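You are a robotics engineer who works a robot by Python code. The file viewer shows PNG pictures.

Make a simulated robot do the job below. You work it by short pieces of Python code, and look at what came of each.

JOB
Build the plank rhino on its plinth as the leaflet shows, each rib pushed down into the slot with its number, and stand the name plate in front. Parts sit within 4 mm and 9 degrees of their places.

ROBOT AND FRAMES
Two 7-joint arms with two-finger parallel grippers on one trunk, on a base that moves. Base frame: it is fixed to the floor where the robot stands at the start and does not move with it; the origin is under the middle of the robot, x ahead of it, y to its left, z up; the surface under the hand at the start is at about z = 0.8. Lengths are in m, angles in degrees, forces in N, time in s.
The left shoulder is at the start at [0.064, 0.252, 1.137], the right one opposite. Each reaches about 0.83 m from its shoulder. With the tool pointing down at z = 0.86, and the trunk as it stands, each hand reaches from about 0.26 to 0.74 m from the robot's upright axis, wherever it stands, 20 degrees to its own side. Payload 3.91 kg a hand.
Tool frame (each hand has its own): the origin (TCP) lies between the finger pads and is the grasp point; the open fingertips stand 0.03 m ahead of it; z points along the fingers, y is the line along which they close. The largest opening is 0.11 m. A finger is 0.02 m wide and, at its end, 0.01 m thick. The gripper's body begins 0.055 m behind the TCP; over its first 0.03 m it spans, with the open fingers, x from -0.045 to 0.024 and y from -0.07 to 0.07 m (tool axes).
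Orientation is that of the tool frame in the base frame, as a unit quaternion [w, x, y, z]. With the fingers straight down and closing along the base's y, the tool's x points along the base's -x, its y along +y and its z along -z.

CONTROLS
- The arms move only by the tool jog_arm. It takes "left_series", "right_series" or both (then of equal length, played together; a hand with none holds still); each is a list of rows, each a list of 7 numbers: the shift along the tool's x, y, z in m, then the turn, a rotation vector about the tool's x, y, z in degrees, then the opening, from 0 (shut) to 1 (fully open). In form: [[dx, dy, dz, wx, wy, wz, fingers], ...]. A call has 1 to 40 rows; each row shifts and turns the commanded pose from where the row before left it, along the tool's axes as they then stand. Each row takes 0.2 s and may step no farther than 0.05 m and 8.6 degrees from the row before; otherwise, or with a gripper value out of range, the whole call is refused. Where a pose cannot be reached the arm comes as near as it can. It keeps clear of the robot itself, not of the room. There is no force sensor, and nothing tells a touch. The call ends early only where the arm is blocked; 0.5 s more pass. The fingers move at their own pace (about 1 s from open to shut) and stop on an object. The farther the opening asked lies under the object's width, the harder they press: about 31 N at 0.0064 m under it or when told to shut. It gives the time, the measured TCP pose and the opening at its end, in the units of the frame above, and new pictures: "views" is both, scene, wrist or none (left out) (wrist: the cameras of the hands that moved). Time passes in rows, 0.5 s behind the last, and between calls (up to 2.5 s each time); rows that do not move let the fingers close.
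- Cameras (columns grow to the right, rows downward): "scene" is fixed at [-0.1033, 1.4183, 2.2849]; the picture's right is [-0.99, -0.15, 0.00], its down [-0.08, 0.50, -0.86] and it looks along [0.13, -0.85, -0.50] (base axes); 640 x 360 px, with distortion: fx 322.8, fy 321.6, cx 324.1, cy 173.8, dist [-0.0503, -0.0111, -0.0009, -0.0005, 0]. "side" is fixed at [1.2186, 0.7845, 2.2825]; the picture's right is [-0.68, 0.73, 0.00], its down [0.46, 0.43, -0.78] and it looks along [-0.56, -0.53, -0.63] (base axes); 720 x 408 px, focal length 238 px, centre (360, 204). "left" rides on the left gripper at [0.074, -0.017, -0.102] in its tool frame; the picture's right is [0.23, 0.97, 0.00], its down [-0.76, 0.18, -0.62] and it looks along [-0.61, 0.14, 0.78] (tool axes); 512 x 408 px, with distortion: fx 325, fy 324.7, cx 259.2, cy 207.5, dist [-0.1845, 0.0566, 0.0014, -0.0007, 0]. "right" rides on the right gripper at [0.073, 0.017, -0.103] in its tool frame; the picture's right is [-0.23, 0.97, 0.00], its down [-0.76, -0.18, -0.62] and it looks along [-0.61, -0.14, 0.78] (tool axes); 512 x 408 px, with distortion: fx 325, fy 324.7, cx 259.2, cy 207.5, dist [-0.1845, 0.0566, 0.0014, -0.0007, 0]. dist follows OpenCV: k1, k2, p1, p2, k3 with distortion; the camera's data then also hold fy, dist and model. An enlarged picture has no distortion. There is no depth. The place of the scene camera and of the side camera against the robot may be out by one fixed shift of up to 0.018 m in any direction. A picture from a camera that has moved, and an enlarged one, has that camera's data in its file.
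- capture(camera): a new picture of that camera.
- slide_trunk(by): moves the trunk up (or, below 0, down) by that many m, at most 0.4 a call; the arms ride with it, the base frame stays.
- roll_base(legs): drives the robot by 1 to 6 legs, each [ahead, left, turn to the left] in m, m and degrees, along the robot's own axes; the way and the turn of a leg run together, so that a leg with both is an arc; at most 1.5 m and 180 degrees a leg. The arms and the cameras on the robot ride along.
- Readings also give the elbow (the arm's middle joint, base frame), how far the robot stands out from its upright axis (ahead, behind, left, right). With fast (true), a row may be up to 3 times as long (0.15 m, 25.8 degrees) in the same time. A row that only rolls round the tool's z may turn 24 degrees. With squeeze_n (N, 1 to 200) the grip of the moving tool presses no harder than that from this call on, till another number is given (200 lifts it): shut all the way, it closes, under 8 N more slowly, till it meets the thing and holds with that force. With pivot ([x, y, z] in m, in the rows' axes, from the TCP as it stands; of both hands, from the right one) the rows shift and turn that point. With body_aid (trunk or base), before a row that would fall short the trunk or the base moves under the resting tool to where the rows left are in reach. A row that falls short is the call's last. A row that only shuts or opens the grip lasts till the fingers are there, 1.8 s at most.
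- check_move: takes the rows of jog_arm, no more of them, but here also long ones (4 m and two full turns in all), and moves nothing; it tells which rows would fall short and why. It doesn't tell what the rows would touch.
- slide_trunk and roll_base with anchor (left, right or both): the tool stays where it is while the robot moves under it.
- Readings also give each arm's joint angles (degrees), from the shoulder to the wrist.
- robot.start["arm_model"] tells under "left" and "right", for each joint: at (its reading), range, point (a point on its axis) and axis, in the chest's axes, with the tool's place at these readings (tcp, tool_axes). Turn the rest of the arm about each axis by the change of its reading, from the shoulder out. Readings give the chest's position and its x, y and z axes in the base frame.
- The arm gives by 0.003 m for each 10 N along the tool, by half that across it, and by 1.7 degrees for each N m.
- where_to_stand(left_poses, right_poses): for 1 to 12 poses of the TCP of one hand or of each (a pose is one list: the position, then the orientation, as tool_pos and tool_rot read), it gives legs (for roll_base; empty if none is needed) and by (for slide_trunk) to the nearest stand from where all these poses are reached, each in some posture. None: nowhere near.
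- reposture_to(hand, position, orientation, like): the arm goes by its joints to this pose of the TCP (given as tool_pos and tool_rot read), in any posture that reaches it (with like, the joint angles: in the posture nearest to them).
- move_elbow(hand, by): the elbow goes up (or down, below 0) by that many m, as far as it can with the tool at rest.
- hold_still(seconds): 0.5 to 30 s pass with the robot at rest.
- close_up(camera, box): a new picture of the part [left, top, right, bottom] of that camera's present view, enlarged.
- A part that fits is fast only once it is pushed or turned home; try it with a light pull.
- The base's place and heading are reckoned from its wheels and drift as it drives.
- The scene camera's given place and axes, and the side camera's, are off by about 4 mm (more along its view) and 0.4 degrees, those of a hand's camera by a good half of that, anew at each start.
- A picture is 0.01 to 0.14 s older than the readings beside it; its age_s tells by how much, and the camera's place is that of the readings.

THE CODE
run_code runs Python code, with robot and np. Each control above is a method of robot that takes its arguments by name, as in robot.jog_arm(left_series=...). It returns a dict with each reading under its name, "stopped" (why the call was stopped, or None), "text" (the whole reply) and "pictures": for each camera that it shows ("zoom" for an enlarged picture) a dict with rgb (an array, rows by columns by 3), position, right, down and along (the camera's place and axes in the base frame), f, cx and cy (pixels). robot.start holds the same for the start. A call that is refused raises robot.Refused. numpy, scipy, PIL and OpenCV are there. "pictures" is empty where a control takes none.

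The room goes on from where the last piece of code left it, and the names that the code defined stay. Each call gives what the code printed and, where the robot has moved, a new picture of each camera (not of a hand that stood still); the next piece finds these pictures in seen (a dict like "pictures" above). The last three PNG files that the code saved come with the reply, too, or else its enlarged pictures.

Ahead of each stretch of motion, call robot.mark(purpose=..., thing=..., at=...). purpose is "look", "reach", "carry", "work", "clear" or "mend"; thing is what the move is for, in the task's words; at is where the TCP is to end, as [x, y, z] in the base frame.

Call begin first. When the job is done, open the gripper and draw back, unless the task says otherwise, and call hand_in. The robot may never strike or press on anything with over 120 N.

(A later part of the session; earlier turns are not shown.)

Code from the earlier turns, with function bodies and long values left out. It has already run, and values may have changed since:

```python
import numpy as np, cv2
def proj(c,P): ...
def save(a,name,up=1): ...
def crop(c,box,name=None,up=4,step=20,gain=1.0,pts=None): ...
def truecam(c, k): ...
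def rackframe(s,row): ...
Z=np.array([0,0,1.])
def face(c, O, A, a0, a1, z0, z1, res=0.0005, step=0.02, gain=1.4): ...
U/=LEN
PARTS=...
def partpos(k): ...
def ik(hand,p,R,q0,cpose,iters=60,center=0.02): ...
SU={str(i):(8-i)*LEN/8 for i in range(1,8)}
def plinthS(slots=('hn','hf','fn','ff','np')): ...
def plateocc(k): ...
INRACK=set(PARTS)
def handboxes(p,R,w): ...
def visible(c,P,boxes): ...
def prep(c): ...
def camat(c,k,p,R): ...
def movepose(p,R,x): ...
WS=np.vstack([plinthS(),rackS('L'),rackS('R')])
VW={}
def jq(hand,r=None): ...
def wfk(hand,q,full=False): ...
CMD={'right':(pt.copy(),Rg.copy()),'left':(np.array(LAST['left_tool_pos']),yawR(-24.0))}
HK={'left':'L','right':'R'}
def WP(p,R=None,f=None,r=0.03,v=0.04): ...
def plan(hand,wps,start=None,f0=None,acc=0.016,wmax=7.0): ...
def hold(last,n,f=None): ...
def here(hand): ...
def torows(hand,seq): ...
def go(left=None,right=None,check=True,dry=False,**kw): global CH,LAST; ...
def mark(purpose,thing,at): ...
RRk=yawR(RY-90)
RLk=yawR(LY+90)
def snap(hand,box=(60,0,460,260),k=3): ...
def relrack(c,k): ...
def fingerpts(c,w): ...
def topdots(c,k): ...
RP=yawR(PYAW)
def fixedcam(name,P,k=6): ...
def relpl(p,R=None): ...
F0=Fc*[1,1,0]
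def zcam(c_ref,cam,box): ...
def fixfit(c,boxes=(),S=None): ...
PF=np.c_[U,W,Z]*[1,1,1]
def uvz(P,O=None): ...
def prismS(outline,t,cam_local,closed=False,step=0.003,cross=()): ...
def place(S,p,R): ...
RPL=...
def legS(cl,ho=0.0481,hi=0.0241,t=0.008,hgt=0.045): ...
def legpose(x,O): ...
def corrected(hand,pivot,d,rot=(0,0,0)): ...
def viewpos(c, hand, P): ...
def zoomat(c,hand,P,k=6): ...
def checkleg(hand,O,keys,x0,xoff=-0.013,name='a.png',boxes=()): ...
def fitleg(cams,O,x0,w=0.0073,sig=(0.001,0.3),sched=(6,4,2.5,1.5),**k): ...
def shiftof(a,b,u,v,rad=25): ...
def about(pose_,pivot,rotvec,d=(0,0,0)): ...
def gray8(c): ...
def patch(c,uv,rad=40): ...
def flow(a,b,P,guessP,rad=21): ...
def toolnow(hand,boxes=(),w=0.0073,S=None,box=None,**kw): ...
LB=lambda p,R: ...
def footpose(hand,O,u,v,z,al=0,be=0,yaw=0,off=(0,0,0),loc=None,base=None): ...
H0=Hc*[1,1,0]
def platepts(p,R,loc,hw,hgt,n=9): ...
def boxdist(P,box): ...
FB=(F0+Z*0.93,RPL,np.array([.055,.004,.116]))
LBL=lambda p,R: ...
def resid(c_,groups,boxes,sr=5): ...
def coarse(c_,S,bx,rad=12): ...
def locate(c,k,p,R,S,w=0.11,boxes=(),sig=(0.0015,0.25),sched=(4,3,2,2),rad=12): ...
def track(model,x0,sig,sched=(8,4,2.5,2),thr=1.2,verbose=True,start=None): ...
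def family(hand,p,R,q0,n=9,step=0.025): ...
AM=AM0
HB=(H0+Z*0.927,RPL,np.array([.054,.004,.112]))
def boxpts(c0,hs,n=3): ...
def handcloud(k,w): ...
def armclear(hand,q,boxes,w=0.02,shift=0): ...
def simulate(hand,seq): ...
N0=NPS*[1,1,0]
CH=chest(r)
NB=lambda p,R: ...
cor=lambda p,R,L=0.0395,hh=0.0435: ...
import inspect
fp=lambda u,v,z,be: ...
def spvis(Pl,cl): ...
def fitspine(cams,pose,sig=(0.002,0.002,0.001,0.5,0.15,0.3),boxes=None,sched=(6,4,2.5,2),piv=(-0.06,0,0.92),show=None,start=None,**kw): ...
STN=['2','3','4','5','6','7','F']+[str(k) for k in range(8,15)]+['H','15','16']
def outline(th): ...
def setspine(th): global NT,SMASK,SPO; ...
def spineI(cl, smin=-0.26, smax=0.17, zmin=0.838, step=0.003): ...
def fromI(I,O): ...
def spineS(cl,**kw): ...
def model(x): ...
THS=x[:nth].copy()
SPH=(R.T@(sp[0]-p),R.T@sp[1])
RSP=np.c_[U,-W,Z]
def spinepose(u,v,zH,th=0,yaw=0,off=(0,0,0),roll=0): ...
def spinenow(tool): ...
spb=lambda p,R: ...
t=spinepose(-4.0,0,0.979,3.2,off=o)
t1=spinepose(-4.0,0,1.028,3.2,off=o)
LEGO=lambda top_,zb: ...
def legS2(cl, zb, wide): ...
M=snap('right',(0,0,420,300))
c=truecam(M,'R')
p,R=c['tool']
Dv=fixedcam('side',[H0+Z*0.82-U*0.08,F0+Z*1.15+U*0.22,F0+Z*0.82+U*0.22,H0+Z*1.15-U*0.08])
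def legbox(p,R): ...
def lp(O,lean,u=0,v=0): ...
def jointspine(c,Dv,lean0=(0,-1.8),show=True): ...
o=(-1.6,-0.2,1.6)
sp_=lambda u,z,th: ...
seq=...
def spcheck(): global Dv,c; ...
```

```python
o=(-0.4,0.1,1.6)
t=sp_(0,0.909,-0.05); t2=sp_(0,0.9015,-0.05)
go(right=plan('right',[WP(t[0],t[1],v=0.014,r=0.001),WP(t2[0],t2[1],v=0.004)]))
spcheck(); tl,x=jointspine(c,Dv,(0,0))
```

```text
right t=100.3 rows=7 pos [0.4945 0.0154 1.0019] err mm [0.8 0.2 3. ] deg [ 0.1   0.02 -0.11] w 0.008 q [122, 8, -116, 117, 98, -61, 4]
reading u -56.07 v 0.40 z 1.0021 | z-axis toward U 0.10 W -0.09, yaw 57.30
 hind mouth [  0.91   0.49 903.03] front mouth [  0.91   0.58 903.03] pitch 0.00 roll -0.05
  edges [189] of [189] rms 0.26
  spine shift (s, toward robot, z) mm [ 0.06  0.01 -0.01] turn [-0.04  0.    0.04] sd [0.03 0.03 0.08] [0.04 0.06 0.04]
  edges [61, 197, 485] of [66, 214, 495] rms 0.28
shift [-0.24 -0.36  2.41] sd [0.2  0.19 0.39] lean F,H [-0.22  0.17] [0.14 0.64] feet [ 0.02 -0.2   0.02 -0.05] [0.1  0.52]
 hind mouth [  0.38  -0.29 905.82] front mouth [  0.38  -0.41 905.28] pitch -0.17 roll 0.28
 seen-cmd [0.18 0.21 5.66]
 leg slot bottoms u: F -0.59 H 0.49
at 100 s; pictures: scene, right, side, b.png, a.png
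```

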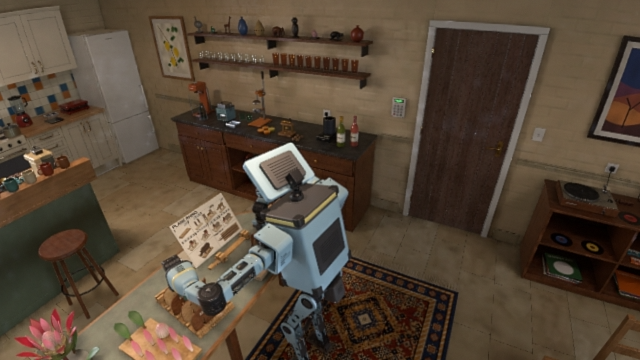

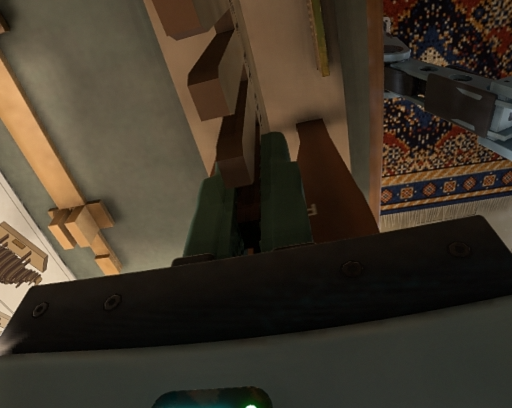

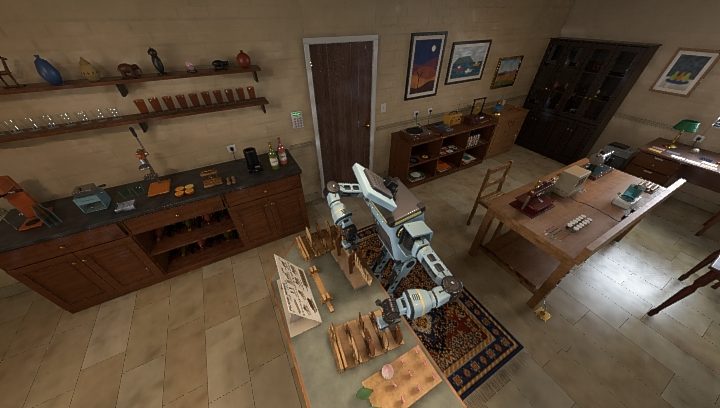

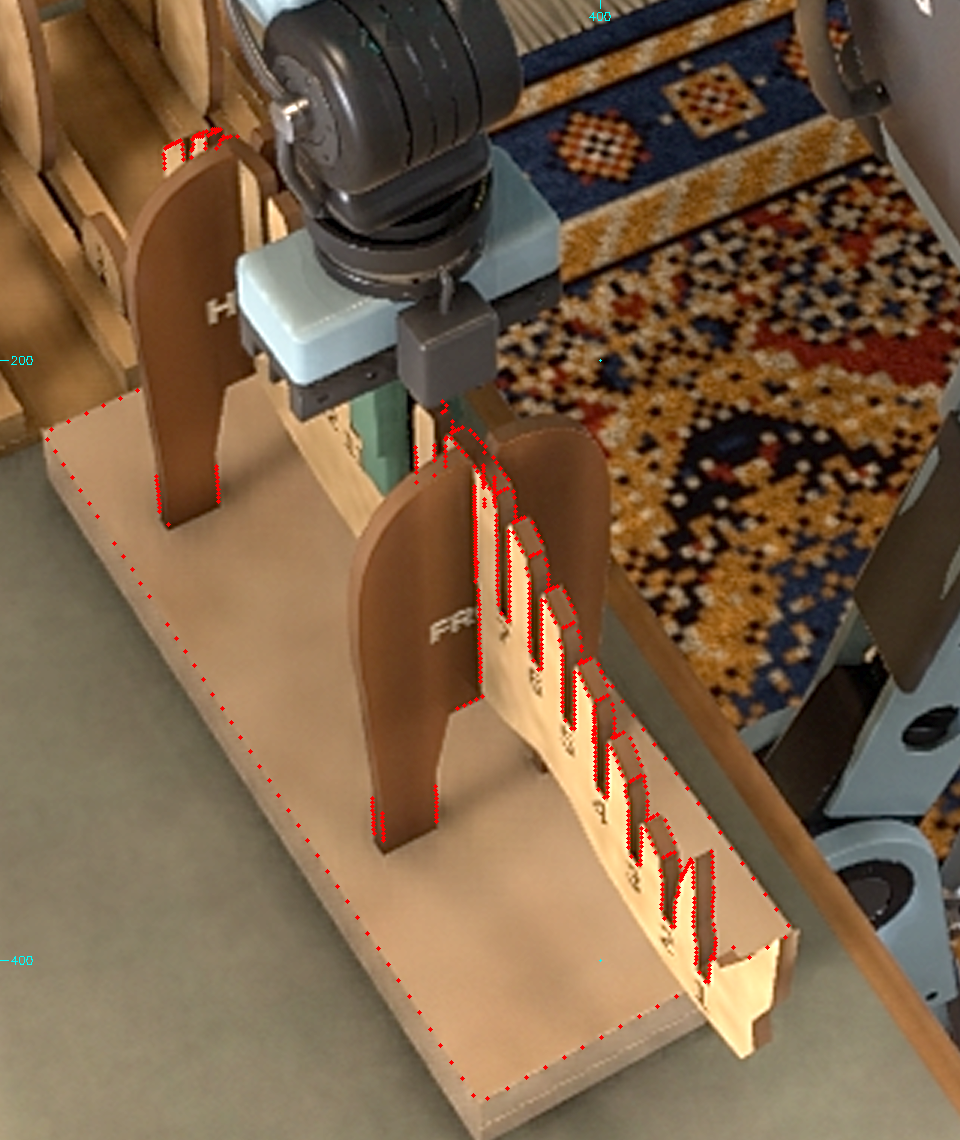

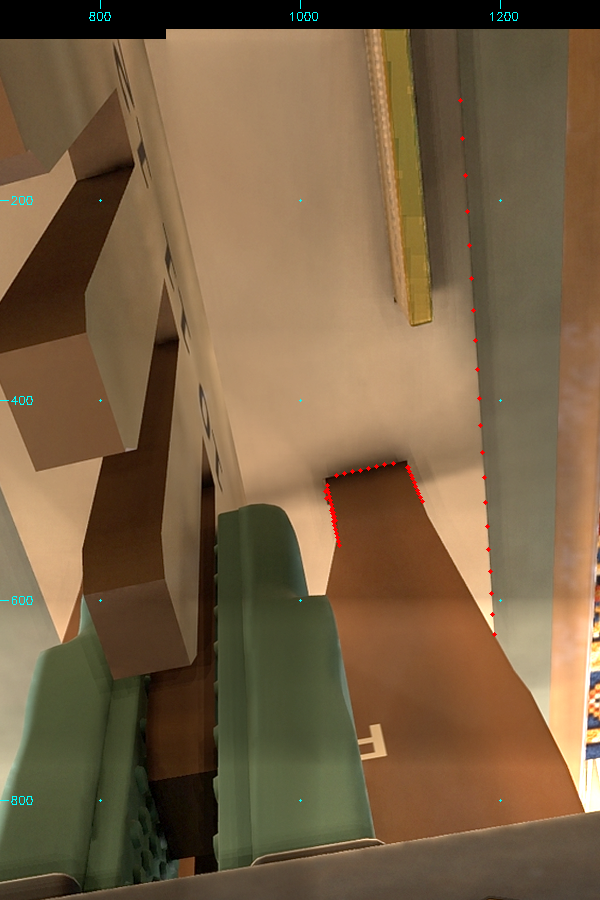

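```python
Dv_a=Dv; c_a=c
go(right=[sp_(0,0.905,-0.05),sp_(0,0.909,-0.05)])
spcheck(); tl,x=jointspine(c,Dv,(0,0),show=False)
A=crop(Dv_a,(230,110,420,380),None,up=4,step=200,gain=1.7); B=crop(Dv,(230,110,420,380),None,up=4,step=200,gain=1.7)
save(np.hstack([A,B]),'a.png')
```

```text
right t=101.0 rows=2 pos [0.4933 0.0148 1.0071] err mm [-0.4 -0.4  0.7] deg [ 0.1   0.02 -0.11] w 0.008 q [123, 8, -115, 117, 99, -62, 4]
reading u -54.78 v 0.62 z 1.0068 | z-axis toward U 0.16 W -0.27, yaw 57.30
 hind mouth [  2.31   0.34 907.62] front mouth [  2.31   0.53 907.83] pitch 0.07 roll 0.13
  edges [189] of [189] rms 0.25
  spine shift (s, toward robot, z) mm [ 0.05  0.01 -0.  ] turn [-0.04  0.    0.03] sd [0.03 0.03 0.08] [0.04 0.06 0.04]
  edges [61, 192, 490] of [67, 210, 497] rms 0.28
shift [-1.24 -0.38  2.81] sd [0.21 0.2  0.4 ] lean F,H [-0.12  0.12] [0.15 0.64] feet [ 0.14  0.08  0.02 -0.04] [0.12 0.55]
 hind mouth [  0.78  -0.41 910.81] front mouth [  0.77  -0.45 910.47] pitch -0.10 roll 0.43
 seen-cmd [0.47 0.41 3.28]
 leg slot bottoms u: F -0.18 H 0.35
at 101 s; pictures: scene, right, side, a.png
```

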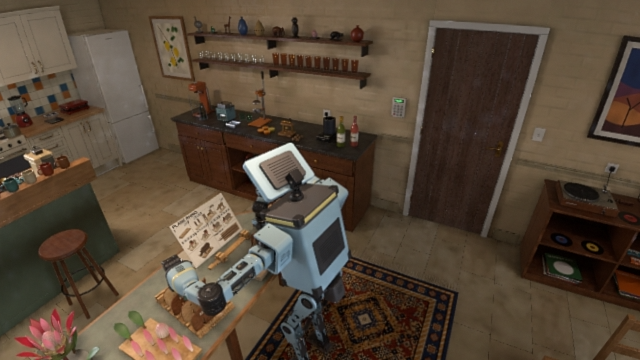

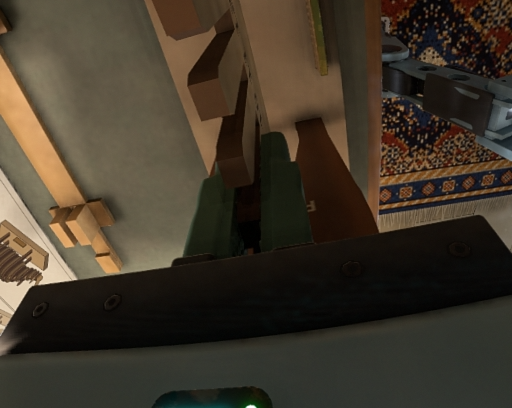

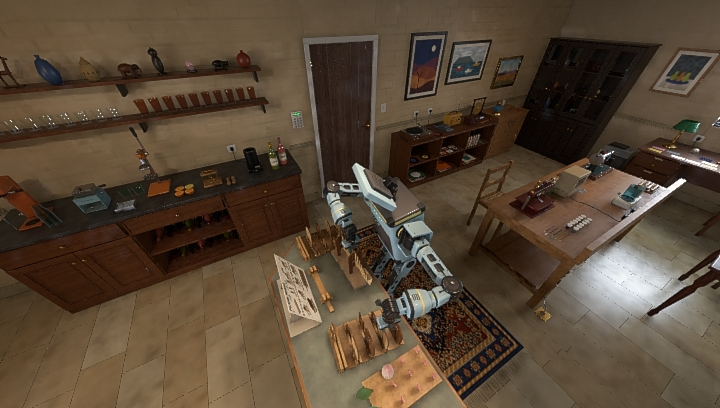

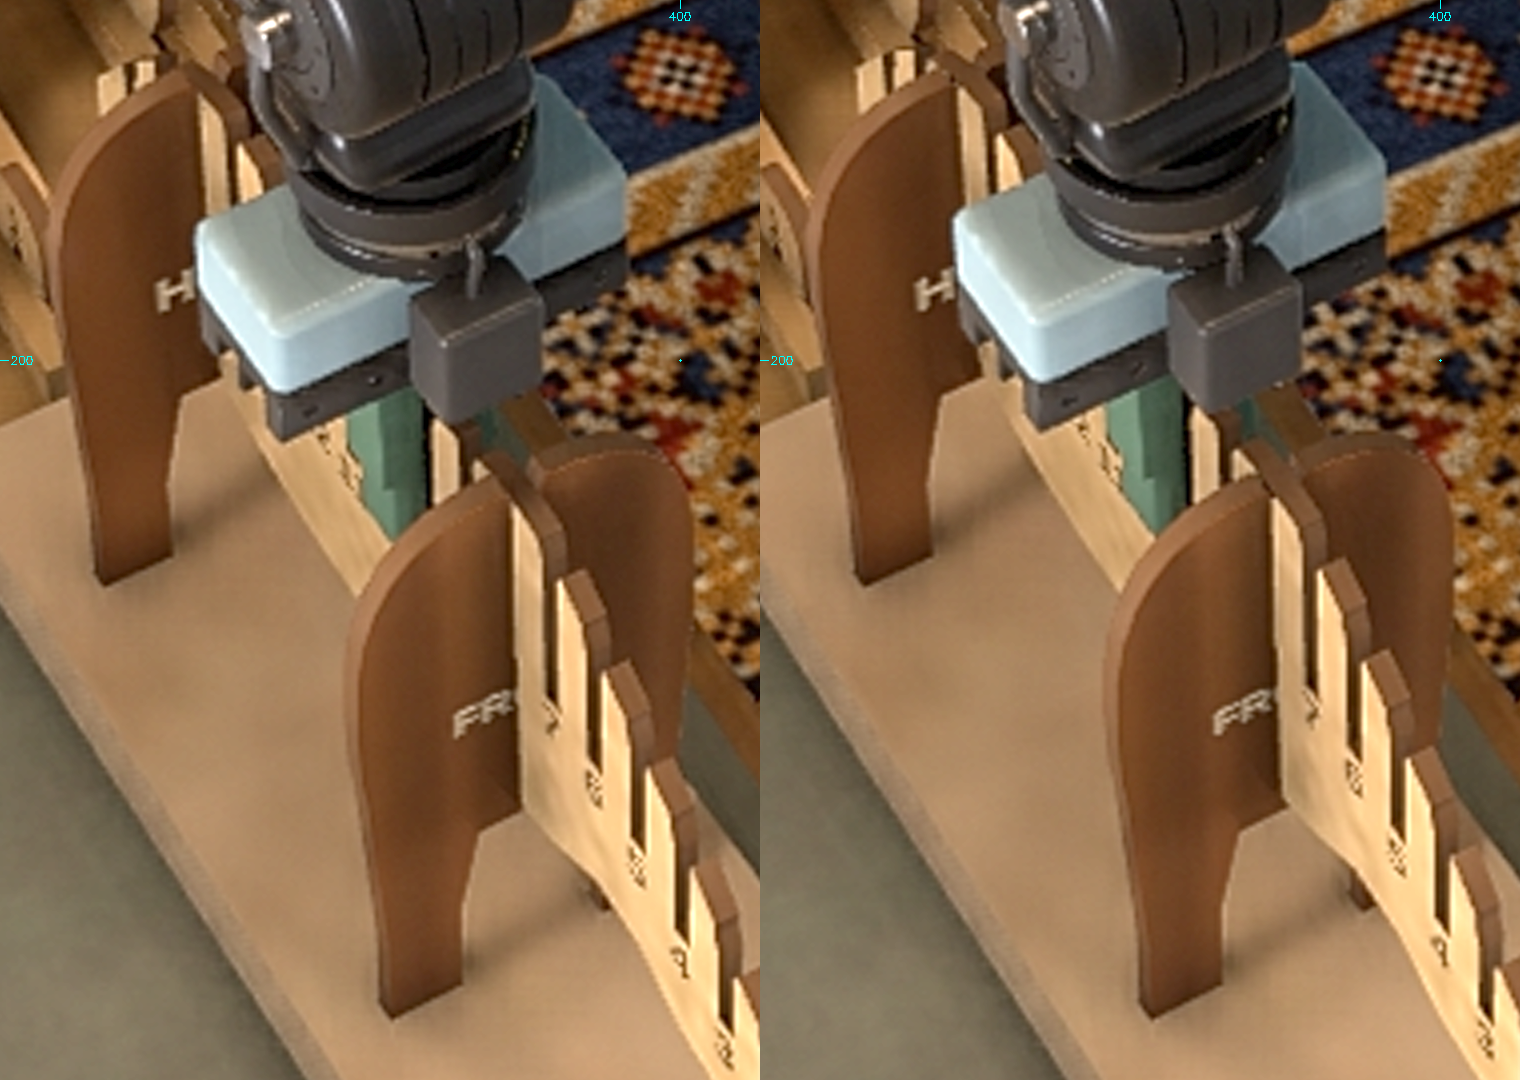

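```python
o=(0.0,0.1,1.6)
go(right=[sp_(0,0.9045,-0.05),sp_(0,0.901,-0.05),sp_(0,0.8985,-0.05)])
spcheck(); tl,x=jointspine(c,Dv,(0,0),show=False)
print(PARTS); print(INRACK); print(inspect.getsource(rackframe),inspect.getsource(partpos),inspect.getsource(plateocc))
for s in set(v[0] for v in PARTS.values()):
    print(s,[rackframe(s,r_) for r_ in(0,1)])
print(RRk,RLk)
```

```text
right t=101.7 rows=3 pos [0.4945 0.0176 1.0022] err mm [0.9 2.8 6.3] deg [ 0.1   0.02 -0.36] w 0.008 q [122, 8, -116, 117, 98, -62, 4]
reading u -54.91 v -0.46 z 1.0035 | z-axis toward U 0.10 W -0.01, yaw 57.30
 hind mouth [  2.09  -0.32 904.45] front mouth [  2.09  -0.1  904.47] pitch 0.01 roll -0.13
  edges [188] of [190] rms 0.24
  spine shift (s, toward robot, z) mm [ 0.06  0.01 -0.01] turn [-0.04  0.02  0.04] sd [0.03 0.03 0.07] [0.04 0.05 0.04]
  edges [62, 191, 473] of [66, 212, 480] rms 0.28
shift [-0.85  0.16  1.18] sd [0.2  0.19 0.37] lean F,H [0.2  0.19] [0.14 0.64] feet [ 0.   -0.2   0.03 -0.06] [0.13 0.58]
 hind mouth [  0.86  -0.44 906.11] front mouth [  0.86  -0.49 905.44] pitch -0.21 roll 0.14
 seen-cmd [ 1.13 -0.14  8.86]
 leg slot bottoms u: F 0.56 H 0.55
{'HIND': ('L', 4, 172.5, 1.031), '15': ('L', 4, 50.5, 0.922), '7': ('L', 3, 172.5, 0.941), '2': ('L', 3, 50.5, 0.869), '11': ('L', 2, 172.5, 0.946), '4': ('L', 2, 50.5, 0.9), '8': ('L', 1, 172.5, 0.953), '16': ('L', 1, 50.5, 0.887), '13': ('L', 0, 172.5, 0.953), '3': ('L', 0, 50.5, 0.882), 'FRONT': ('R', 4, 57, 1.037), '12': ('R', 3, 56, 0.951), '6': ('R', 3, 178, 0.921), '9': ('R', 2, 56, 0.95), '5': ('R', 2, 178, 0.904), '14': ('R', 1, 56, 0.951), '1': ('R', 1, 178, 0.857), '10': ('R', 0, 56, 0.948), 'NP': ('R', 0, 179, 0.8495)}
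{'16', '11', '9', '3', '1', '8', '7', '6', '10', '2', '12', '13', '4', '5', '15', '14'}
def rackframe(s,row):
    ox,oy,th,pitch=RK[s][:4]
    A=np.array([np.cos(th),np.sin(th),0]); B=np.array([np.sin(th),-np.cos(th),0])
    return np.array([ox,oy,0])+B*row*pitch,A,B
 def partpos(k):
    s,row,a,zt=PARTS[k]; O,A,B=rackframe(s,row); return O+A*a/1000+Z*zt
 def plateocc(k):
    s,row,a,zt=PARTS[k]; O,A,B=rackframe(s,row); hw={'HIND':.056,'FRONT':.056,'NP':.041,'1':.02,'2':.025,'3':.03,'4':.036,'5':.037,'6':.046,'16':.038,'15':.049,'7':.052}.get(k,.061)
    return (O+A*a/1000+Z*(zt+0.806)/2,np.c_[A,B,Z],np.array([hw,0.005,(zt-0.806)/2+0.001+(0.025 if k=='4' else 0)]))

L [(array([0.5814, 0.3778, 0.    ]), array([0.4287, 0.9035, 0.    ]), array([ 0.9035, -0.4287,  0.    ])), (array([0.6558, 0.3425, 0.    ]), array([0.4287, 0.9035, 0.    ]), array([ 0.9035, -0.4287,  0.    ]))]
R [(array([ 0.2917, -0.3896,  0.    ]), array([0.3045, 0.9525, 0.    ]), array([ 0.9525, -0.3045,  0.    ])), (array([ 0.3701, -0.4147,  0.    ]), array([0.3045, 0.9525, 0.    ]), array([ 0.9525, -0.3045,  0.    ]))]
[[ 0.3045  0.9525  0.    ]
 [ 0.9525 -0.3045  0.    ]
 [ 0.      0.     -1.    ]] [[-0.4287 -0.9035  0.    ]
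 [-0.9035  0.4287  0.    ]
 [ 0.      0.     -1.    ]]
at 102 s; pictures: scene, right, side, 851_zoom.png, 853_zoom.png, 854_zoom.png
```

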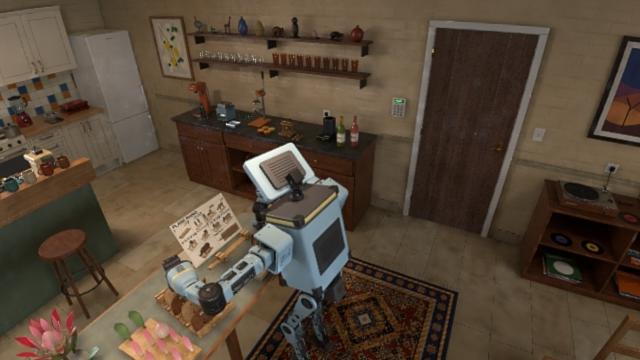

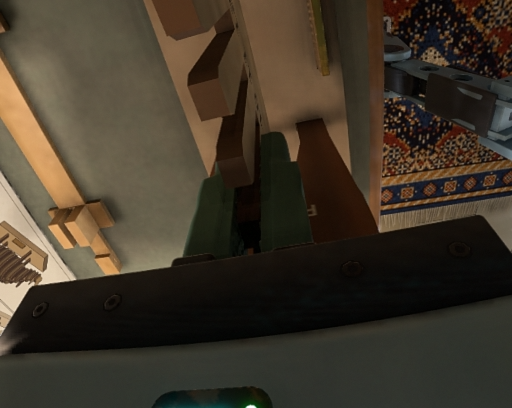

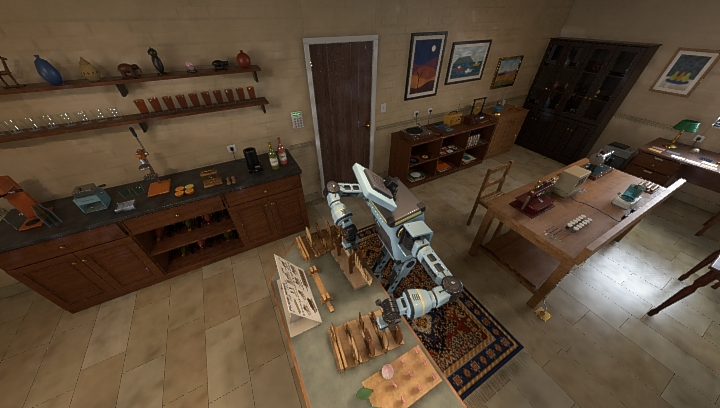

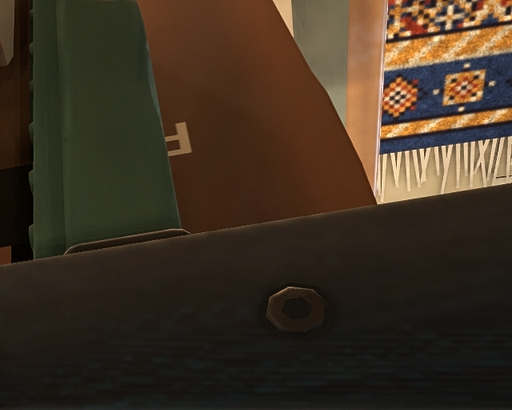

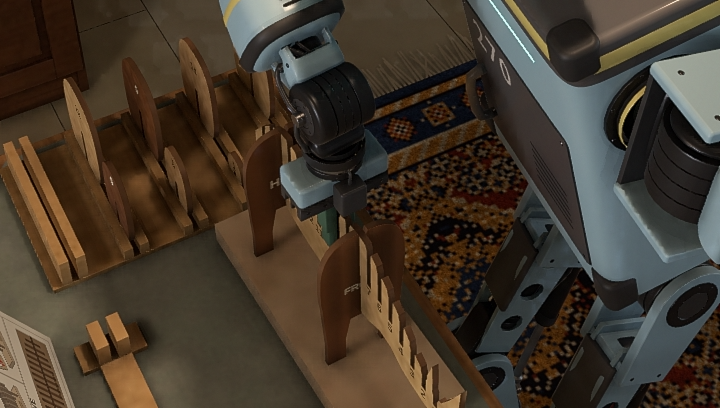

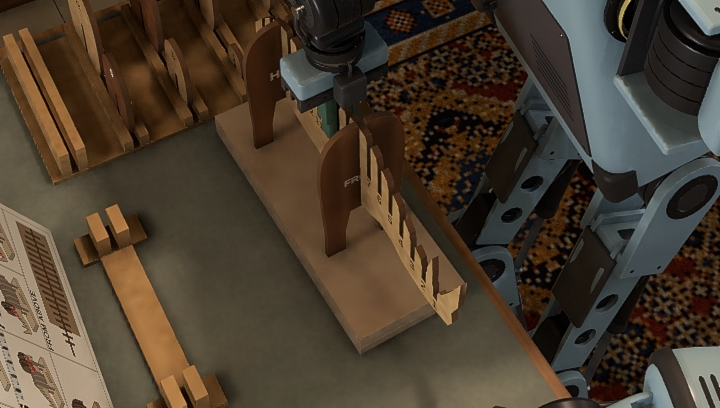

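```python
ZS={'13':879,'8':878.5,'11':876,'7':872.5,'15':863,'16':845,'4':851,'3':843,'2':836,'1':830,'5':854,'6':861,'9':877.5,'10':876.5,'12':877.5,'14':878}
DEP={k:0.020 for k in ZS}; DEP.update({'1':0.017,'2':0.017,'3':0.018,'16':0.019})
XO={k:0.017 for k in ZS}
ZB=dict(zip(STN,THS[17:34])); ZB['1']=836.6; ZT=dict(zip(STN,THS[:17])); ZT['1']=857.0
DZ=0.0880
HND={k:('left' if PARTS[k][0]=='L' else 'right') for k in ZS}
def grasp(k):
    s,row,a,zt=PARTS[k]; R=RLk if s=='L' else RRk
    return partpos(k)-R[:,0]*XO[k]+Z*(0.03-DEP[k]),R
def ribref(k): return np.array([XO[k],0,grasp(k)[0][2]-ZS[k]*1e-3])
REF={k:ribref(k) for k in ZS}
def home(k): return F0*[1,1,0]+U*SU[k]+Z*(ZB[k]*1e-3+DZ)
def ribpose(k,u,v,dz,off=(0,0,0),al=0,be=0,yaw=0):
    return footpose(HND[k],home(k),u,v,home(k)[2]+dz*1e-3,al,be,yaw,off,loc=REF[k],base=RP)
def carryz(k):  # TCP height at which the rib's bottom clears everything on the plinth
    return grasp(k)[0][2]-0.806+(1.0455+0.015)
ORDER=['8','9','10','11','12','13','14','16','15','5','6','7','1','2','3','4']
for k in ORDER: print(k,HND[k],'grasp',grasp(k)[0].round(4),'put',relpl(ribpose(k,0,0,0)[0],None),'top home %.1f'%(1e3*(home(k)[2]+PARTS[k][3])-ZS[k]),'spine top %.1f'%(ZT[k]+88),'carry z %.3f'%carryz(k))
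rg=np.array(AM['right']['range'])
def simfrom(hand,q,seq):
    Q=[];E=0
    for p,R,f in seq: q,e=ik(hand,p,R,q,CH,center=0); Q.append(q); E=max(E,e)
    Q=np.array(Q); rg=np.array(AM[hand]['range']); m=np.minimum(Q-rg[:,0],rg[:,1]-Q).min(0)
    return Q,E,m
for hand in('right','left'):
    q=jq(hand); st=CMD[hand]
    for k in [k for k in ORDER if HND[k]==hand]:
        g,R=grasp(k); t=ribpose(k,0,0,0); cz=carryz(k)
        s1=plan(hand,[WP(st[0]*[1,1,0]+Z*1.10,st[1],r=0.03),WP(g*[1,1,0]+Z*1.10,R,r=0.08),WP(g,R)],start=st) if k!='8' else plan(hand,[WP(g,R)],start=st)
        Q1,E1,m1=simfrom(hand,q,s1)
        s2=plan(hand,[WP(g+Z*0.16,R,r=0.03),WP(t[0]*[1,1,0]+Z*cz,t[1],r=0.02),WP(t[0],t[1])],start=(g,R))
        Q2,E2,m2=simfrom(hand,Q1[-1],s2); q=Q2[-1]; st=t[:2]
        print(k,'pick',Q1[-1].round().astype(int),'put',q.round().astype(int),'err %.1f %.1f'%(E1*1e3,E2*1e3),'margin',np.minimum(m1,m2).round().astype(int))
```

```text
8 left grasp [0.737  0.5137 0.963 ] put u -23.06 v 17.00 z 1.0536 top home 1043.6 spine top 1037.9 carry z 1.217
9 right grasp [ 0.4603 -0.4026  0.96  ] put u -46.12 v 17.00 z 1.0459 top home 1035.9 spine top 1030.7 carry z 1.214
10 right grasp [ 0.3036 -0.3525  0.958 ] put u -69.18 v 17.00 z 1.0418 top home 1031.8 spine top 1026.4 carry z 1.212
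11 left grasp [0.8113 0.4785 0.956 ] put u -92.24 v 17.00 z 1.0397 top home 1029.7 spine top 1026.5 carry z 1.210
12 right grasp [ 0.5387 -0.4276  0.961 ] put u -115.30 v 17.00 z 1.0454 top home 1035.4 spine top 1029.5 carry z 1.216
13 left grasp [0.6627 0.549  0.963 ] put u -138.36 v 17.00 z 1.0499 top home 1039.9 spine top 1034.4 carry z 1.217
14 right grasp [ 0.382  -0.3775  0.961 ] put u -161.41 v 17.00 z 1.0525 top home 1042.5 spine top 1036.9 carry z 1.216
16 left grasp [0.6847 0.4035 0.898 ] put u -230.59 v 17.00 z 1.0203 top home 1009.3 spine top 1002.5 carry z 1.152
15 left grasp [0.9077 0.2977 0.932 ] put u -207.53 v 17.00 z 1.0388 top home 1028.8 spine top 1023.7 carry z 1.187
5 right grasp [ 0.4974 -0.2863  0.914 ] put u 69.18 v 17.00 z 1.0243 top home 1014.3 spine top 1008.6 carry z 1.168
6 right grasp [ 0.5758 -0.3114  0.931 ] put u 46.12 v 17.00 z 1.0432 top home 1033.2 spine top 1024.5 carry z 1.185
7 left grasp [0.8856 0.4432 0.951 ] put u 23.06 v 17.00 z 1.0536 top home 1043.6 spine top 1038.5 carry z 1.205
1 right grasp [ 0.4191 -0.2613  0.87  ] put u 161.41 v 17.00 z 0.9646 top home 951.6 spine top 945.0 carry z 1.124
2 left grasp [0.8333 0.333  0.882 ] put u 138.36 v 17.00 z 0.9746 top home 961.6 spine top 954.5 carry z 1.136
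3 left grasp [0.6104 0.4388 0.894 ] put u 115.30 v 17.00 z 0.9886 top home 976.6 spine top 970.6 carry z 1.148
4 left grasp [0.759  0.3682 0.91  ] put u 92.24 v 17.00 z 1.0094 top home 999.4 spine top 992.4 carry z 1.164
9 pick [  84   56  -57  121   84 -115 -172] put [ 157  -15 -140  113  -23   32 -128] err 344.6 353.5 margin [ 4  8  7  0 53  0  0]
10 pick [ 142   91 -147  130 -102   77  -56] put [ 128   11 -115  115  -74   62  -93] err 0.0 0.0 margin [ 3  8  0  6 62 14 41]
12 pick [ 120   44 -135   77  -69   61  -73] put [ 131   18 -119  120  -75   61  -97] err 0.0 0.0 margin [26 34 12 24 89 35 65]
14 pick [ 137   70 -147  116  -90   64  -56] put [ 133   26 -121  123  -75   62 -102] err 0.0 0.0 margin [14 41  0 17 74 29 60]
5 pick [ 123   38 -144  105  -82   47  -41] put [ 125  -13 -113   95  -68   62  -91] err 0.0 0.0 margin [26 10  3 21 82 39 65]
6 pick [ 119   31 -139   85  -68   52  -56] put [ 129   -9 -113   99  -66   62  -92] err 0.0 0.0 margin [30 11  8 39 96 38 73]
1 pick [ 119   45 -147  118 -103   45  -24] put [ 101  -20 -105   77  -87   77  -85] err 0.0 64.0 margin [15  3  0 15 61 38 78]
8 pick [ 106   93 -107  104  -94   76  -79] put [110  21 -96 120 -86  84 -73] err 0.0 0.0 margin [46 44 40 15 70 10 92]
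11 pick [ 103   78 -106   88  -89   74  -82] put [110   8 -98 108 -85  81 -72] err 0.0 0.0 margin [46 31 41 17 75 15 90]
13 pick [ 116  109 -115  116  -99   81  -82] put [112   1 -98  99 -82  80 -74] err 0.0 0.0 margin [43 24 32  4 65  6 90]
16 pick [ 106   82 -121  117 -103   65  -53] put [ 109  -16 -101   77  -81   79  -80] err 0.0 0.0 margin [45  7 26 12 61 21 90]
15 pick [ 100   43 -109   57  -80   71  -79] put [ 113  -12 -101   83  -79   78  -79] err 0.0 0.0 margin [46  7 38 45 84 24 90]
7 pick [ 106   62 -114   67  -80   71  -89] put [ 120   27 -106  127  -82   75  -75] err 0.0 0.0 margin [37 11 33 17 82 20 83]
2 pick [ 102   55 -120   80  -84   60  -68] put [ 113   48 -118  136 -100   71  -83] err 0.0 0.0 margin [38 51 27  6 64 29 82]
3 pick [ 122   97 -140  130 -113   68  -53] put [ 117   43 -118  135  -96   70  -81] err 0.0 0.0 margin [33 42  7  1 51 14 84]
4 pick [ 114   68 -129  102  -92   62  -58] put [ 121   38 -117  134  -91   69  -79] err 0.0 0.0 margin [33 61 18  7 70 27 84]
at 102 s; pictures: none, as the robot has not moved
```

```python
def firstway(st):
    g,R=grasp('9'); a=st[0]*[1,1,0]+Z*1.10; b=g*[1,1,0]+Z*1.085
    return plan('right',[WP((a+b)/2,RP,0.034,r=0.08),WP(b,R,r=0.06),WP(g+Z*0.035,R,r=0.005),WP(g,R,v=0.025)],start=(a,st[1]),f0=0.02/0.11)
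hand='right'; q=jq(hand); st=CMD[hand]
for k in [k for k in ORDER if HND[k]==hand]:
    g,R=grasp(k); t=ribpose(k,0,0,0); cz=carryz(k)
    s1=plan(hand,[WP(st[0]*[1,1,0]+Z*1.10,st[1],r=0.03),WP(g*[1,1,0]+Z*1.085,R,r=0.06),WP(g,R)],start=st) if k!='9' else plan(hand,[WP(st[0]*[1,1,0]+Z*1.10,st[1])])+firstway(st)
    Q1,E1,m1=simfrom(hand,q,s1)
    s2=plan(hand,[WP(g+Z*0.16,R,r=0.03),WP(t[0]*[1,1,0]+Z*cz,t[1],r=0.02),WP(t[0],t[1])],start=(g,R))
    Q2,E2,m2=simfrom(hand,Q1[-1],s2); q=Q2[-1]; st=t[:2]
    print(k,'pick',Q1[-1].round().astype(int),'put',q.round().astype(int),'err %.1f %.1f'%(E1*1e3,E2*1e3),'margin',m1.round().astype(int),m2.round().astype(int))
```

```text
9 pick [ 131   53 -147   99  104  -56  116] put [ 133    5 -119  113  112  -57   85] err 0.0 0.0 margin [22 31  0 22 52 45 56] [18 28  0 28 35 39 56]
10 pick [ 142   91 -147  130   78  -77  124] put [ 128   11 -115  115  106  -62   87] err 0.0 0.0 margin [ 5 28  0  6 46 19 42] [13 34  1  9 39 14 47]
12 pick [ 120   44 -136   77  112  -61  107] put [ 131   18 -119  120  106  -61   83] err 0.0 0.0 margin [33 34 11 28 50 42 61] [26 41 11 24 38 35 65]
14 pick [ 137   70 -147  116   90  -63  124] put [ 133   26 -121  123  105  -62   78] err 0.0 0.0 margin [15 41  0 16 51 38 47] [13 49  0 21 39 29 48]
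5 pick [ 124   38 -144  105   99  -47  139] put [ 125  -13 -113   95  112  -62   89] err 0.0 0.0 margin [27 49  3 21 52 48 33] [27 10  3 29 41 39 33]
6 pick [ 119   31 -140   85  112  -52  124] put [ 129   -9 -113   99  114  -61   88] err 0.0 0.0 margin [33 11  7 39 45 47 48] [30 14  7 40 38 39 48]
1 pick [ 119   45 -147  118   77  -45  156] put [ 101  -20 -105   77   93  -77   95] err 0.0 64.0 margin [15 15  0 16 45 49 16] [27  3  0 15 44 38 17]
at 102 s; pictures: none, as the robot has not moved
```

```python
HW={k:0.060 for k in ZS}; HW.update({'7':.052,'15':.048,'6':.044,'16':.037,'5':.036,'4':.034,'3':.028,'2':.023,'1':.019})
def bx(s0,s1,z0,z1,hw): return (F0*[1,1,0]+U*(s0+s1)/2+Z*(z0+z1)/2,PF,np.array([(s1-s0)/2,hw,(z1-z0)/2]))
SPBX={'tail':bx(-0.257,-0.234,0.914,0.997,0.004),'rump':bx(-0.234,-0.2,0.91,1.02,0.004),'back':bx(-0.2,0.045,0.894,1.042,0.004),'neck':bx(0.045,0.10,0.90,1.022,0.004),'head':bx(0.10,0.16,0.90,0.988,0.004),'horn':bx(0.16,0.207,0.90,1.012,0.004),'F':FB,'H':HB}
def ribbox(k):
    z=home(k)[2]; h=PARTS[k][3]-ZS[k]*1e-3; return bx(SU[k]-0.004,SU[k]+0.004,z-h,z+h+(0.025 if k=='4' else 0),HW[k])
def handclear(hand,p,R,w,boxes,nofingers=False):
    hc=handcloud(HK[hand],w)
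    if nofingers: hc=hc[hc[:,2]<-0.054]
    P=p+hc@R.T; d={n:round(1e3*boxdist(P,b)) for n,b in boxes.items()}; return sorted(d.items(),key=lambda t:t[1])[:3]
done=[]
for k in ORDER:
    built=dict(SPBX,**{'r'+j:ribbox(j) for j in done}); rack={'k'+j:plateocc(j) for j in ORDER if j not in done and j!=k}
    g,R=grasp(k); t=ribpose(k,0,0,0)
    print(k,'pick',handclear(HND[k],g,R,0.034,dict(built,**rack)),' put',handclear(HND[k],t[0],t[1],0.0125,built),' body',handclear(HND[k],t[0],t[1],0.0125,built,True))
    done.append(k)
```

```text
8 pick [('k13', 67), ('k11', 74), ('k4', 123)]  put [('F', 62), ('back', 67), ('neck', 87)]  body [('F', 63), ('back', 67), ('neck', 87)]
9 pick [('k12', 66), ('k14', 66), ('k6', 117)]  put [('F', 55), ('r8', 56), ('back', 59)]  body [('F', 55), ('r8', 57), ('back', 59)]
10 pick [('k14', 64), ('tail', 143), ('rump', 153)]  put [('F', 51), ('r8', 53), ('back', 55)]  body [('F', 51), ('r8', 53), ('back', 55)]
11 pick [('k7', 72), ('k13', 116), ('k4', 116)]  put [('r8', 52), ('back', 53), ('F', 57)]  body [('r8', 52), ('back', 53), ('F', 57)]
12 pick [('k6', 117), ('k14', 120), ('k5', 137)]  put [('back', 58), ('H', 62), ('r8', 64)]  body [('back', 58), ('H', 62), ('r8', 64)]
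13 pick [('k16', 152), ('k4', 158), ('k3', 160)]  put [('back', 63), ('H', 66), ('r12', 69)]  body [('back', 63), ('H', 66), ('r12', 70)]
14 pick [('tail', 137), ('k5', 137), ('rump', 146)]  put [('back', 66), ('r13', 67), ('H', 68)]  body [('back', 66), ('r13', 68), ('H', 69)]
16 pick [('k4', 33), ('k3', 73), ('horn', 95)]  put [('back', 33), ('r14', 34), ('H', 36)]  body [('back', 33), ('r14', 34), ('H', 36)]
15 pick [('k7', 57), ('k4', 118), ('k2', 119)]  put [('r14', 51), ('back', 52), ('H', 54)]  body [('r14', 51), ('back', 52), ('r13', 54)]
5 pick [('k6', 51), ('r15', 66), ('tail', 67)]  put [('F', 34), ('back', 37), ('r8', 47)]  body [('F', 34), ('back', 37), ('r8', 47)]
6 pick [('r16', 114), ('tail', 124), ('r15', 127)]  put [('F', 52), ('r8', 55), ('back', 56)]  body [('F', 52), ('r8', 55), ('back', 56)]
7 pick [('k4', 114), ('k2', 163), ('k3', 237)]  put [('F', 62), ('r8', 65), ('back', 67)]  body [('F', 63), ('r8', 65), ('back', 67)]
1 pick [('tail', 12), ('r16', 13), ('rump', 20)]  put [('neck', 4), ('horn', 8), ('r5', 31)]  body [('neck', 4), ('horn', 8), ('r5', 31)]
2 pick [('k4', 22), ('k3', 192), ('horn', 213)]  put [('neck', 8), ('r5', 17), ('horn', 18)]  body [('neck', 8), ('r5', 17), ('horn', 18)]
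3 pick [('horn', 79), ('k4', 104), ('head', 128)]  put [('back', 12), ('r6', 13), ('neck', 22)]  body [('back', 12), ('r6', 13), ('neck', 22)]
4 pick [('horn', 159), ('r1', 180), ('head', 183)]  put [('back', 22), ('r7', 22), ('r6', 31)]  body [('back', 22), ('r7', 22), ('r6', 31)]
at 102 s; pictures: none, as the robot has not moved
```

```python
t=sp_(0,0.9035,-0.05)
rel=[t,(t[0],t[1],0.02/0.11)]
up=plan('right',[WP(t[0]*[1,1,0]+Z*1.10,t[1],0.02)],start=t[:2],f0=0.02/0.11)
mark('clear','spine',up[-1][0])
go(right=rel+up)
M=snap('right',(0,0,420,300)); c=truecam(M,'R'); VW['R12']=c; p,R=c['tool']
SPA0=(F0*[1,1,0]+Z*DZ,RSP)
Dv=fixedcam('side',[H0+Z*0.82-U*0.08,F0+Z*1.15+U*0.22,F0+Z*0.82+U*0.22,H0+Z*1.15-U*0.08])
lb=legbox(*lp(F0,0))+legbox(*lp(H0,0))
Dv=fixfit(Dv,list(SPBX.values()))
hb=[(p+R@[0,0,-0.10],R,np.array([0.035,0.075,0.046])),(p+R@[0,0,-0.012],R,np.array([0.011,0.03,0.043]))]
s3=fitspine([Dv],SPA0,sig=(0.002,0.001,0.0003,0.3,0.1,0.2),boxes=[hb+lb],sched=(3,2,1.5),show='a.png')
s4=fitspine([c],SPA0,boxes=[handboxes(p,R,0.02)+lb],sched=(12,8,4,2.5,2),show='b.png')
```

```text
right t=103.8 rows=7 pos [0.4945 0.0146 1.1011] err mm [ 0.9 -0.2  1.1] deg [ 0.1   0.02 -0.36] w 0.0198 q [131, 12, -106, 117, 111, -71, -1]
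  edges [85] of [86] rms 0.21
  picture shift [-0.1683  0.2971] [0.1779 0.1824]
  edges [661] of [673] rms 0.23
  spine shift (s, toward robot, z) mm [0.54 0.22 0.03] turn [ 0.08  0.02 -0.  ] sd [0.26 0.15 0.29] [0.12 0.09 0.04]
  edges [314] of [316] rms 0.25
  spine shift (s, toward robot, z) mm [ 0.1  -0.45 -1.31] turn [-0.21  0.03  0.03] sd [0.04 0.02 0.17] [0.04 0.08 0.03]
at 104 s; pictures: scene, right, side, a.png, b.png
```

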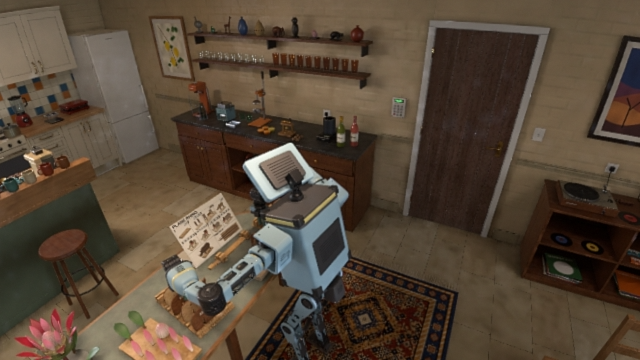

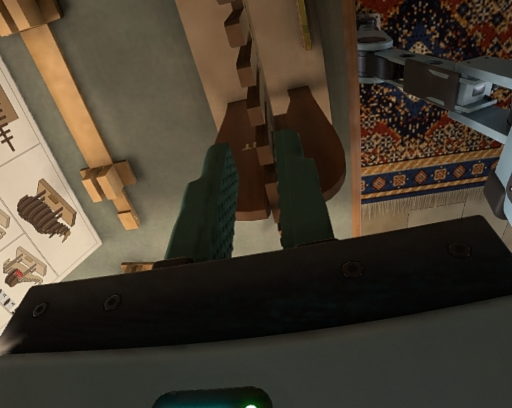

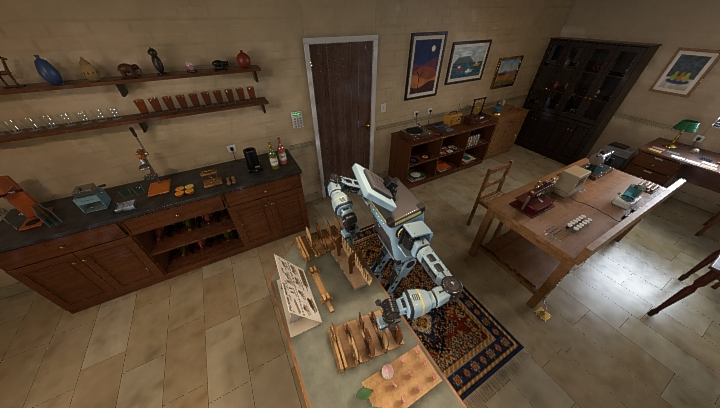

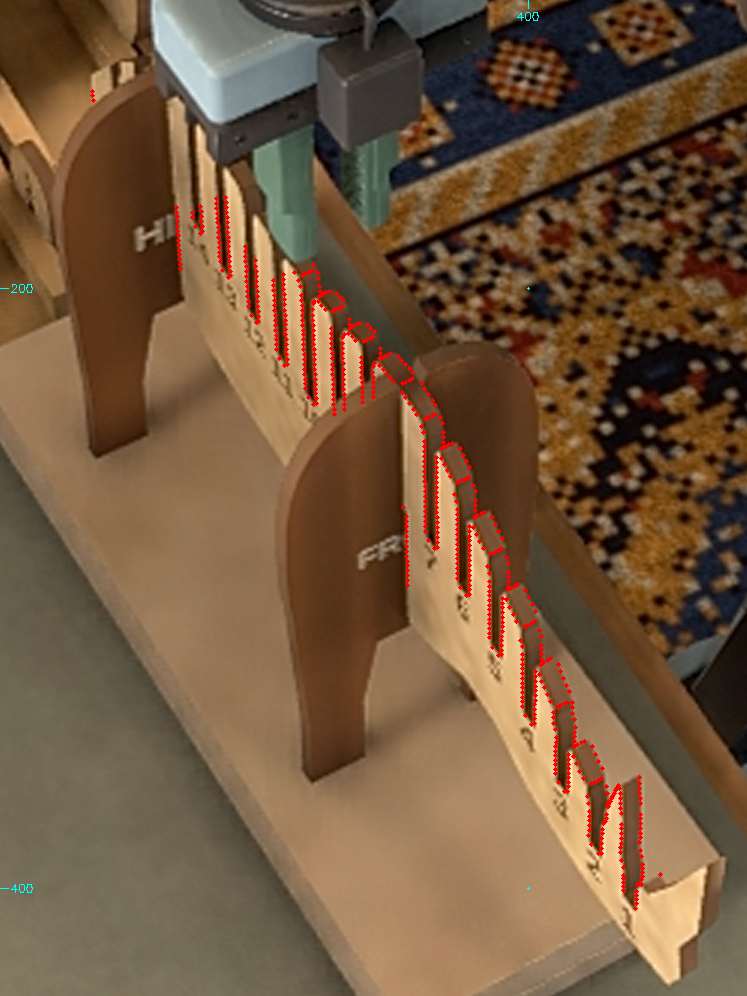

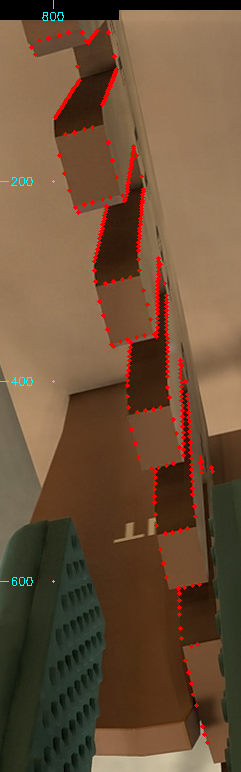

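```python
seq=firstway(CMD['right'])
print(min(handclear('right',s[0],s[1],0.034,SPBX)[0][1] for s in seq))
mark('reach','rib 9',grasp('9')[0])
go(right=seq)
M=snap('right',(0,0,460,300)); c=truecam(M,'R'); p,R=c['tool']
c=locate(M,'R',p,R,WS,w=0.034,boxes=list(SPBX.values()),rad=20); relrack(c,'9'); print('seen-cmd',((c['tool'][0]-CMD['right'][0])@RRk*1e3).round(2)); VW['g9']=c
crop(c,(0,0,c['rgb'].shape[1],c['rgb'].shape[0]),'a.png',up=1,step=200,gain=1.5,pts=c['found'])
```

```text
106
right t=110.7 rows=33 pos [ 0.4608 -0.4027  0.9598] err mm [ 0.5 -0.1 -0.2] deg [ 0.19  0.14 -0.09] w 0.0338 q [118, 62, -124, 99, 94, -68, 118]
  edges [35] of [39] rms 0.36
  coarse [-5.  3.] shift mm [ 1.02 -0.52 -1.33] turn deg [ 0.05 -0.01 -0.03] sd [0.38 0.51 0.24] [0.17 0.15 0.08]
9 tool a 38.8 b 1.51 z 0.9591 tool z axis in A,B deg [ 0.05 -0.19] yaw -0.09
seen-cmd [-0.24  1.51  0.87]
at 111 s; pictures: scene, right, side, a.png
```

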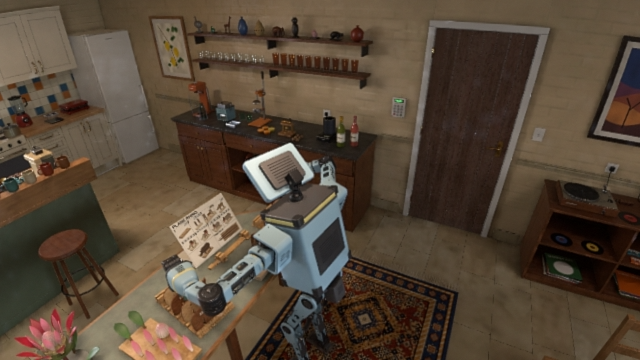

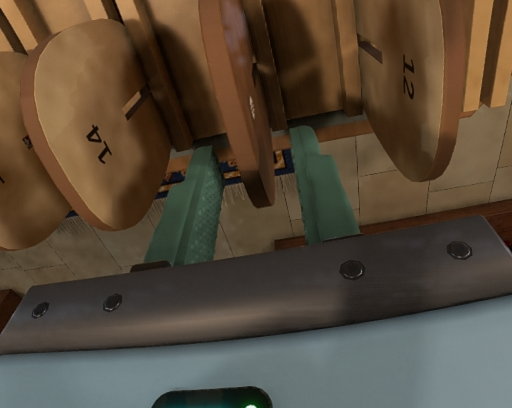

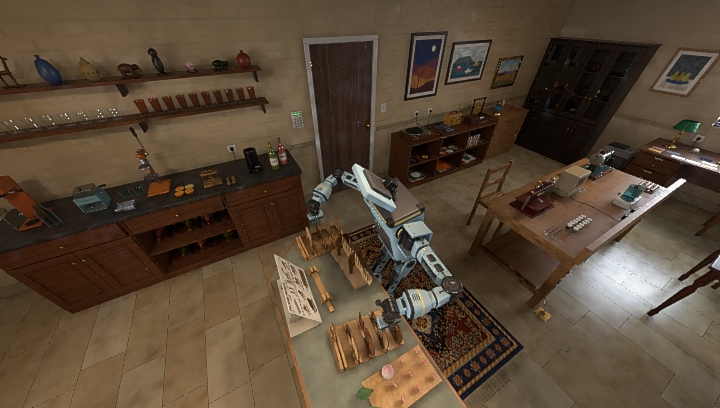

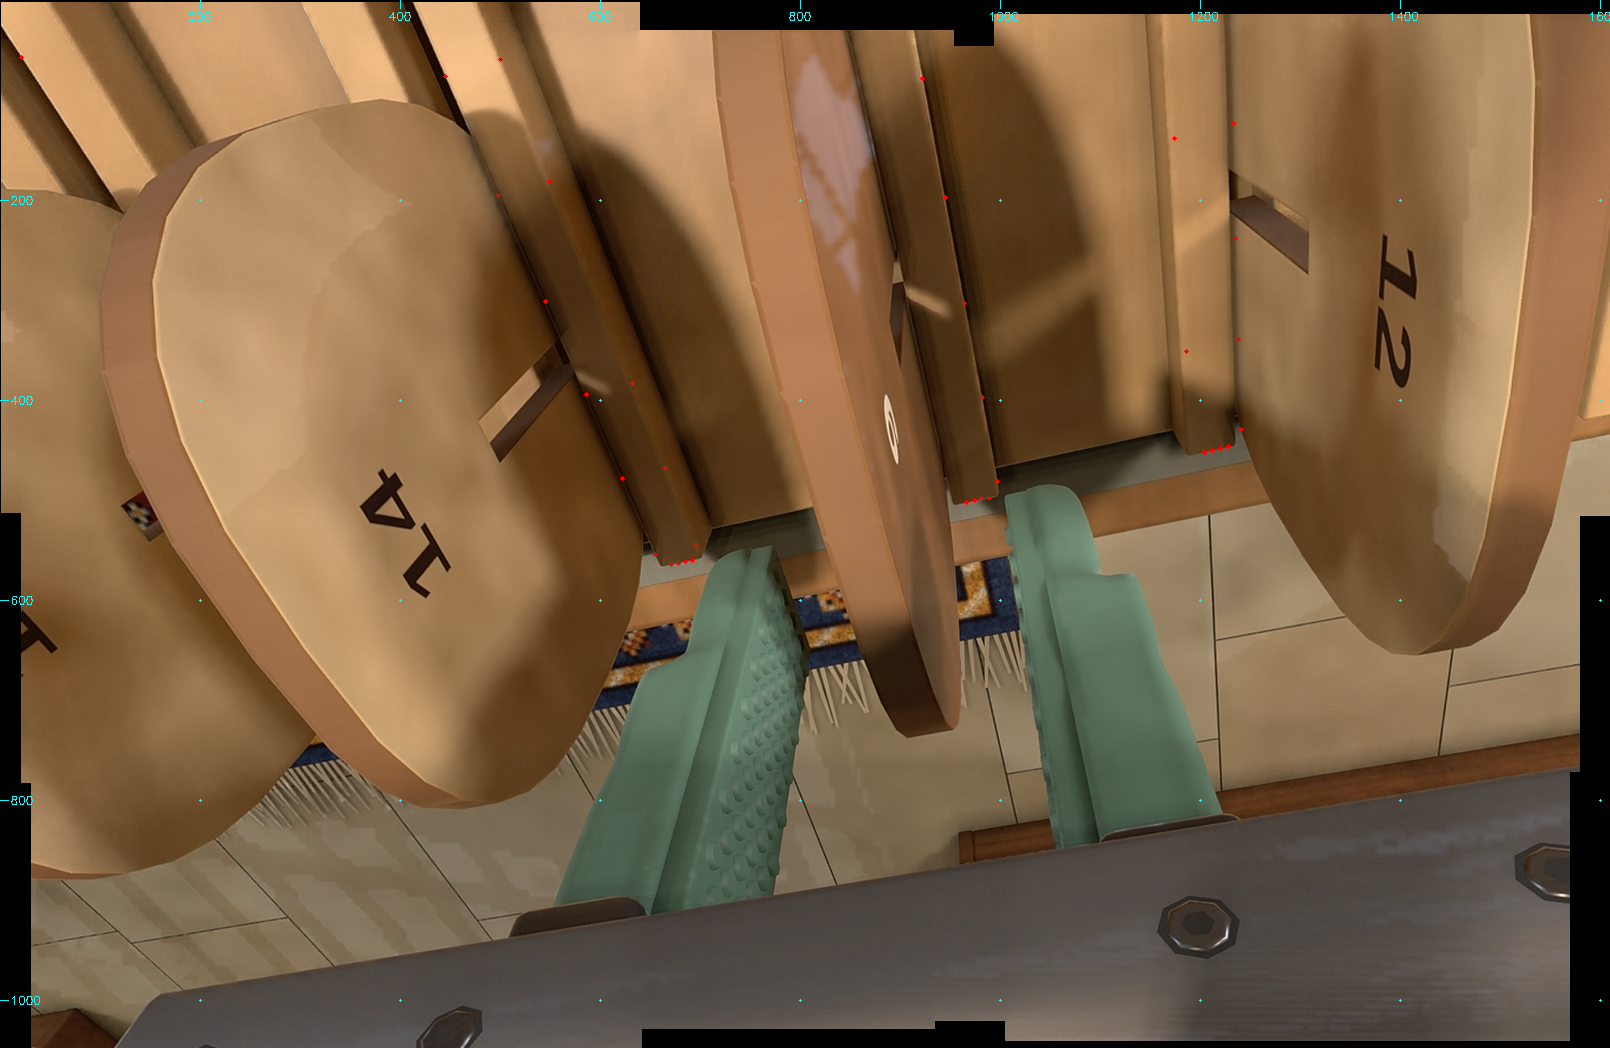

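```python
def ribface(c,k,res=0.00025,gain=1.5):
    s,row,a,zt=PARTS[k]; O,A,B=rackframe(s,row); sg=np.sign((c['position']-O)@B)
    return face(c,O+B*sg*0.004,A,a/1000-0.066,a/1000+0.066,0.80,0.965,res=res,step=0.01,gain=gain)
save(np.hstack([ribface(c,'14'),ribface(c,'9',gain=2.2),ribface(c,'12')]),'a.png')
```

```text
at 111 s; pictures: a.png
```

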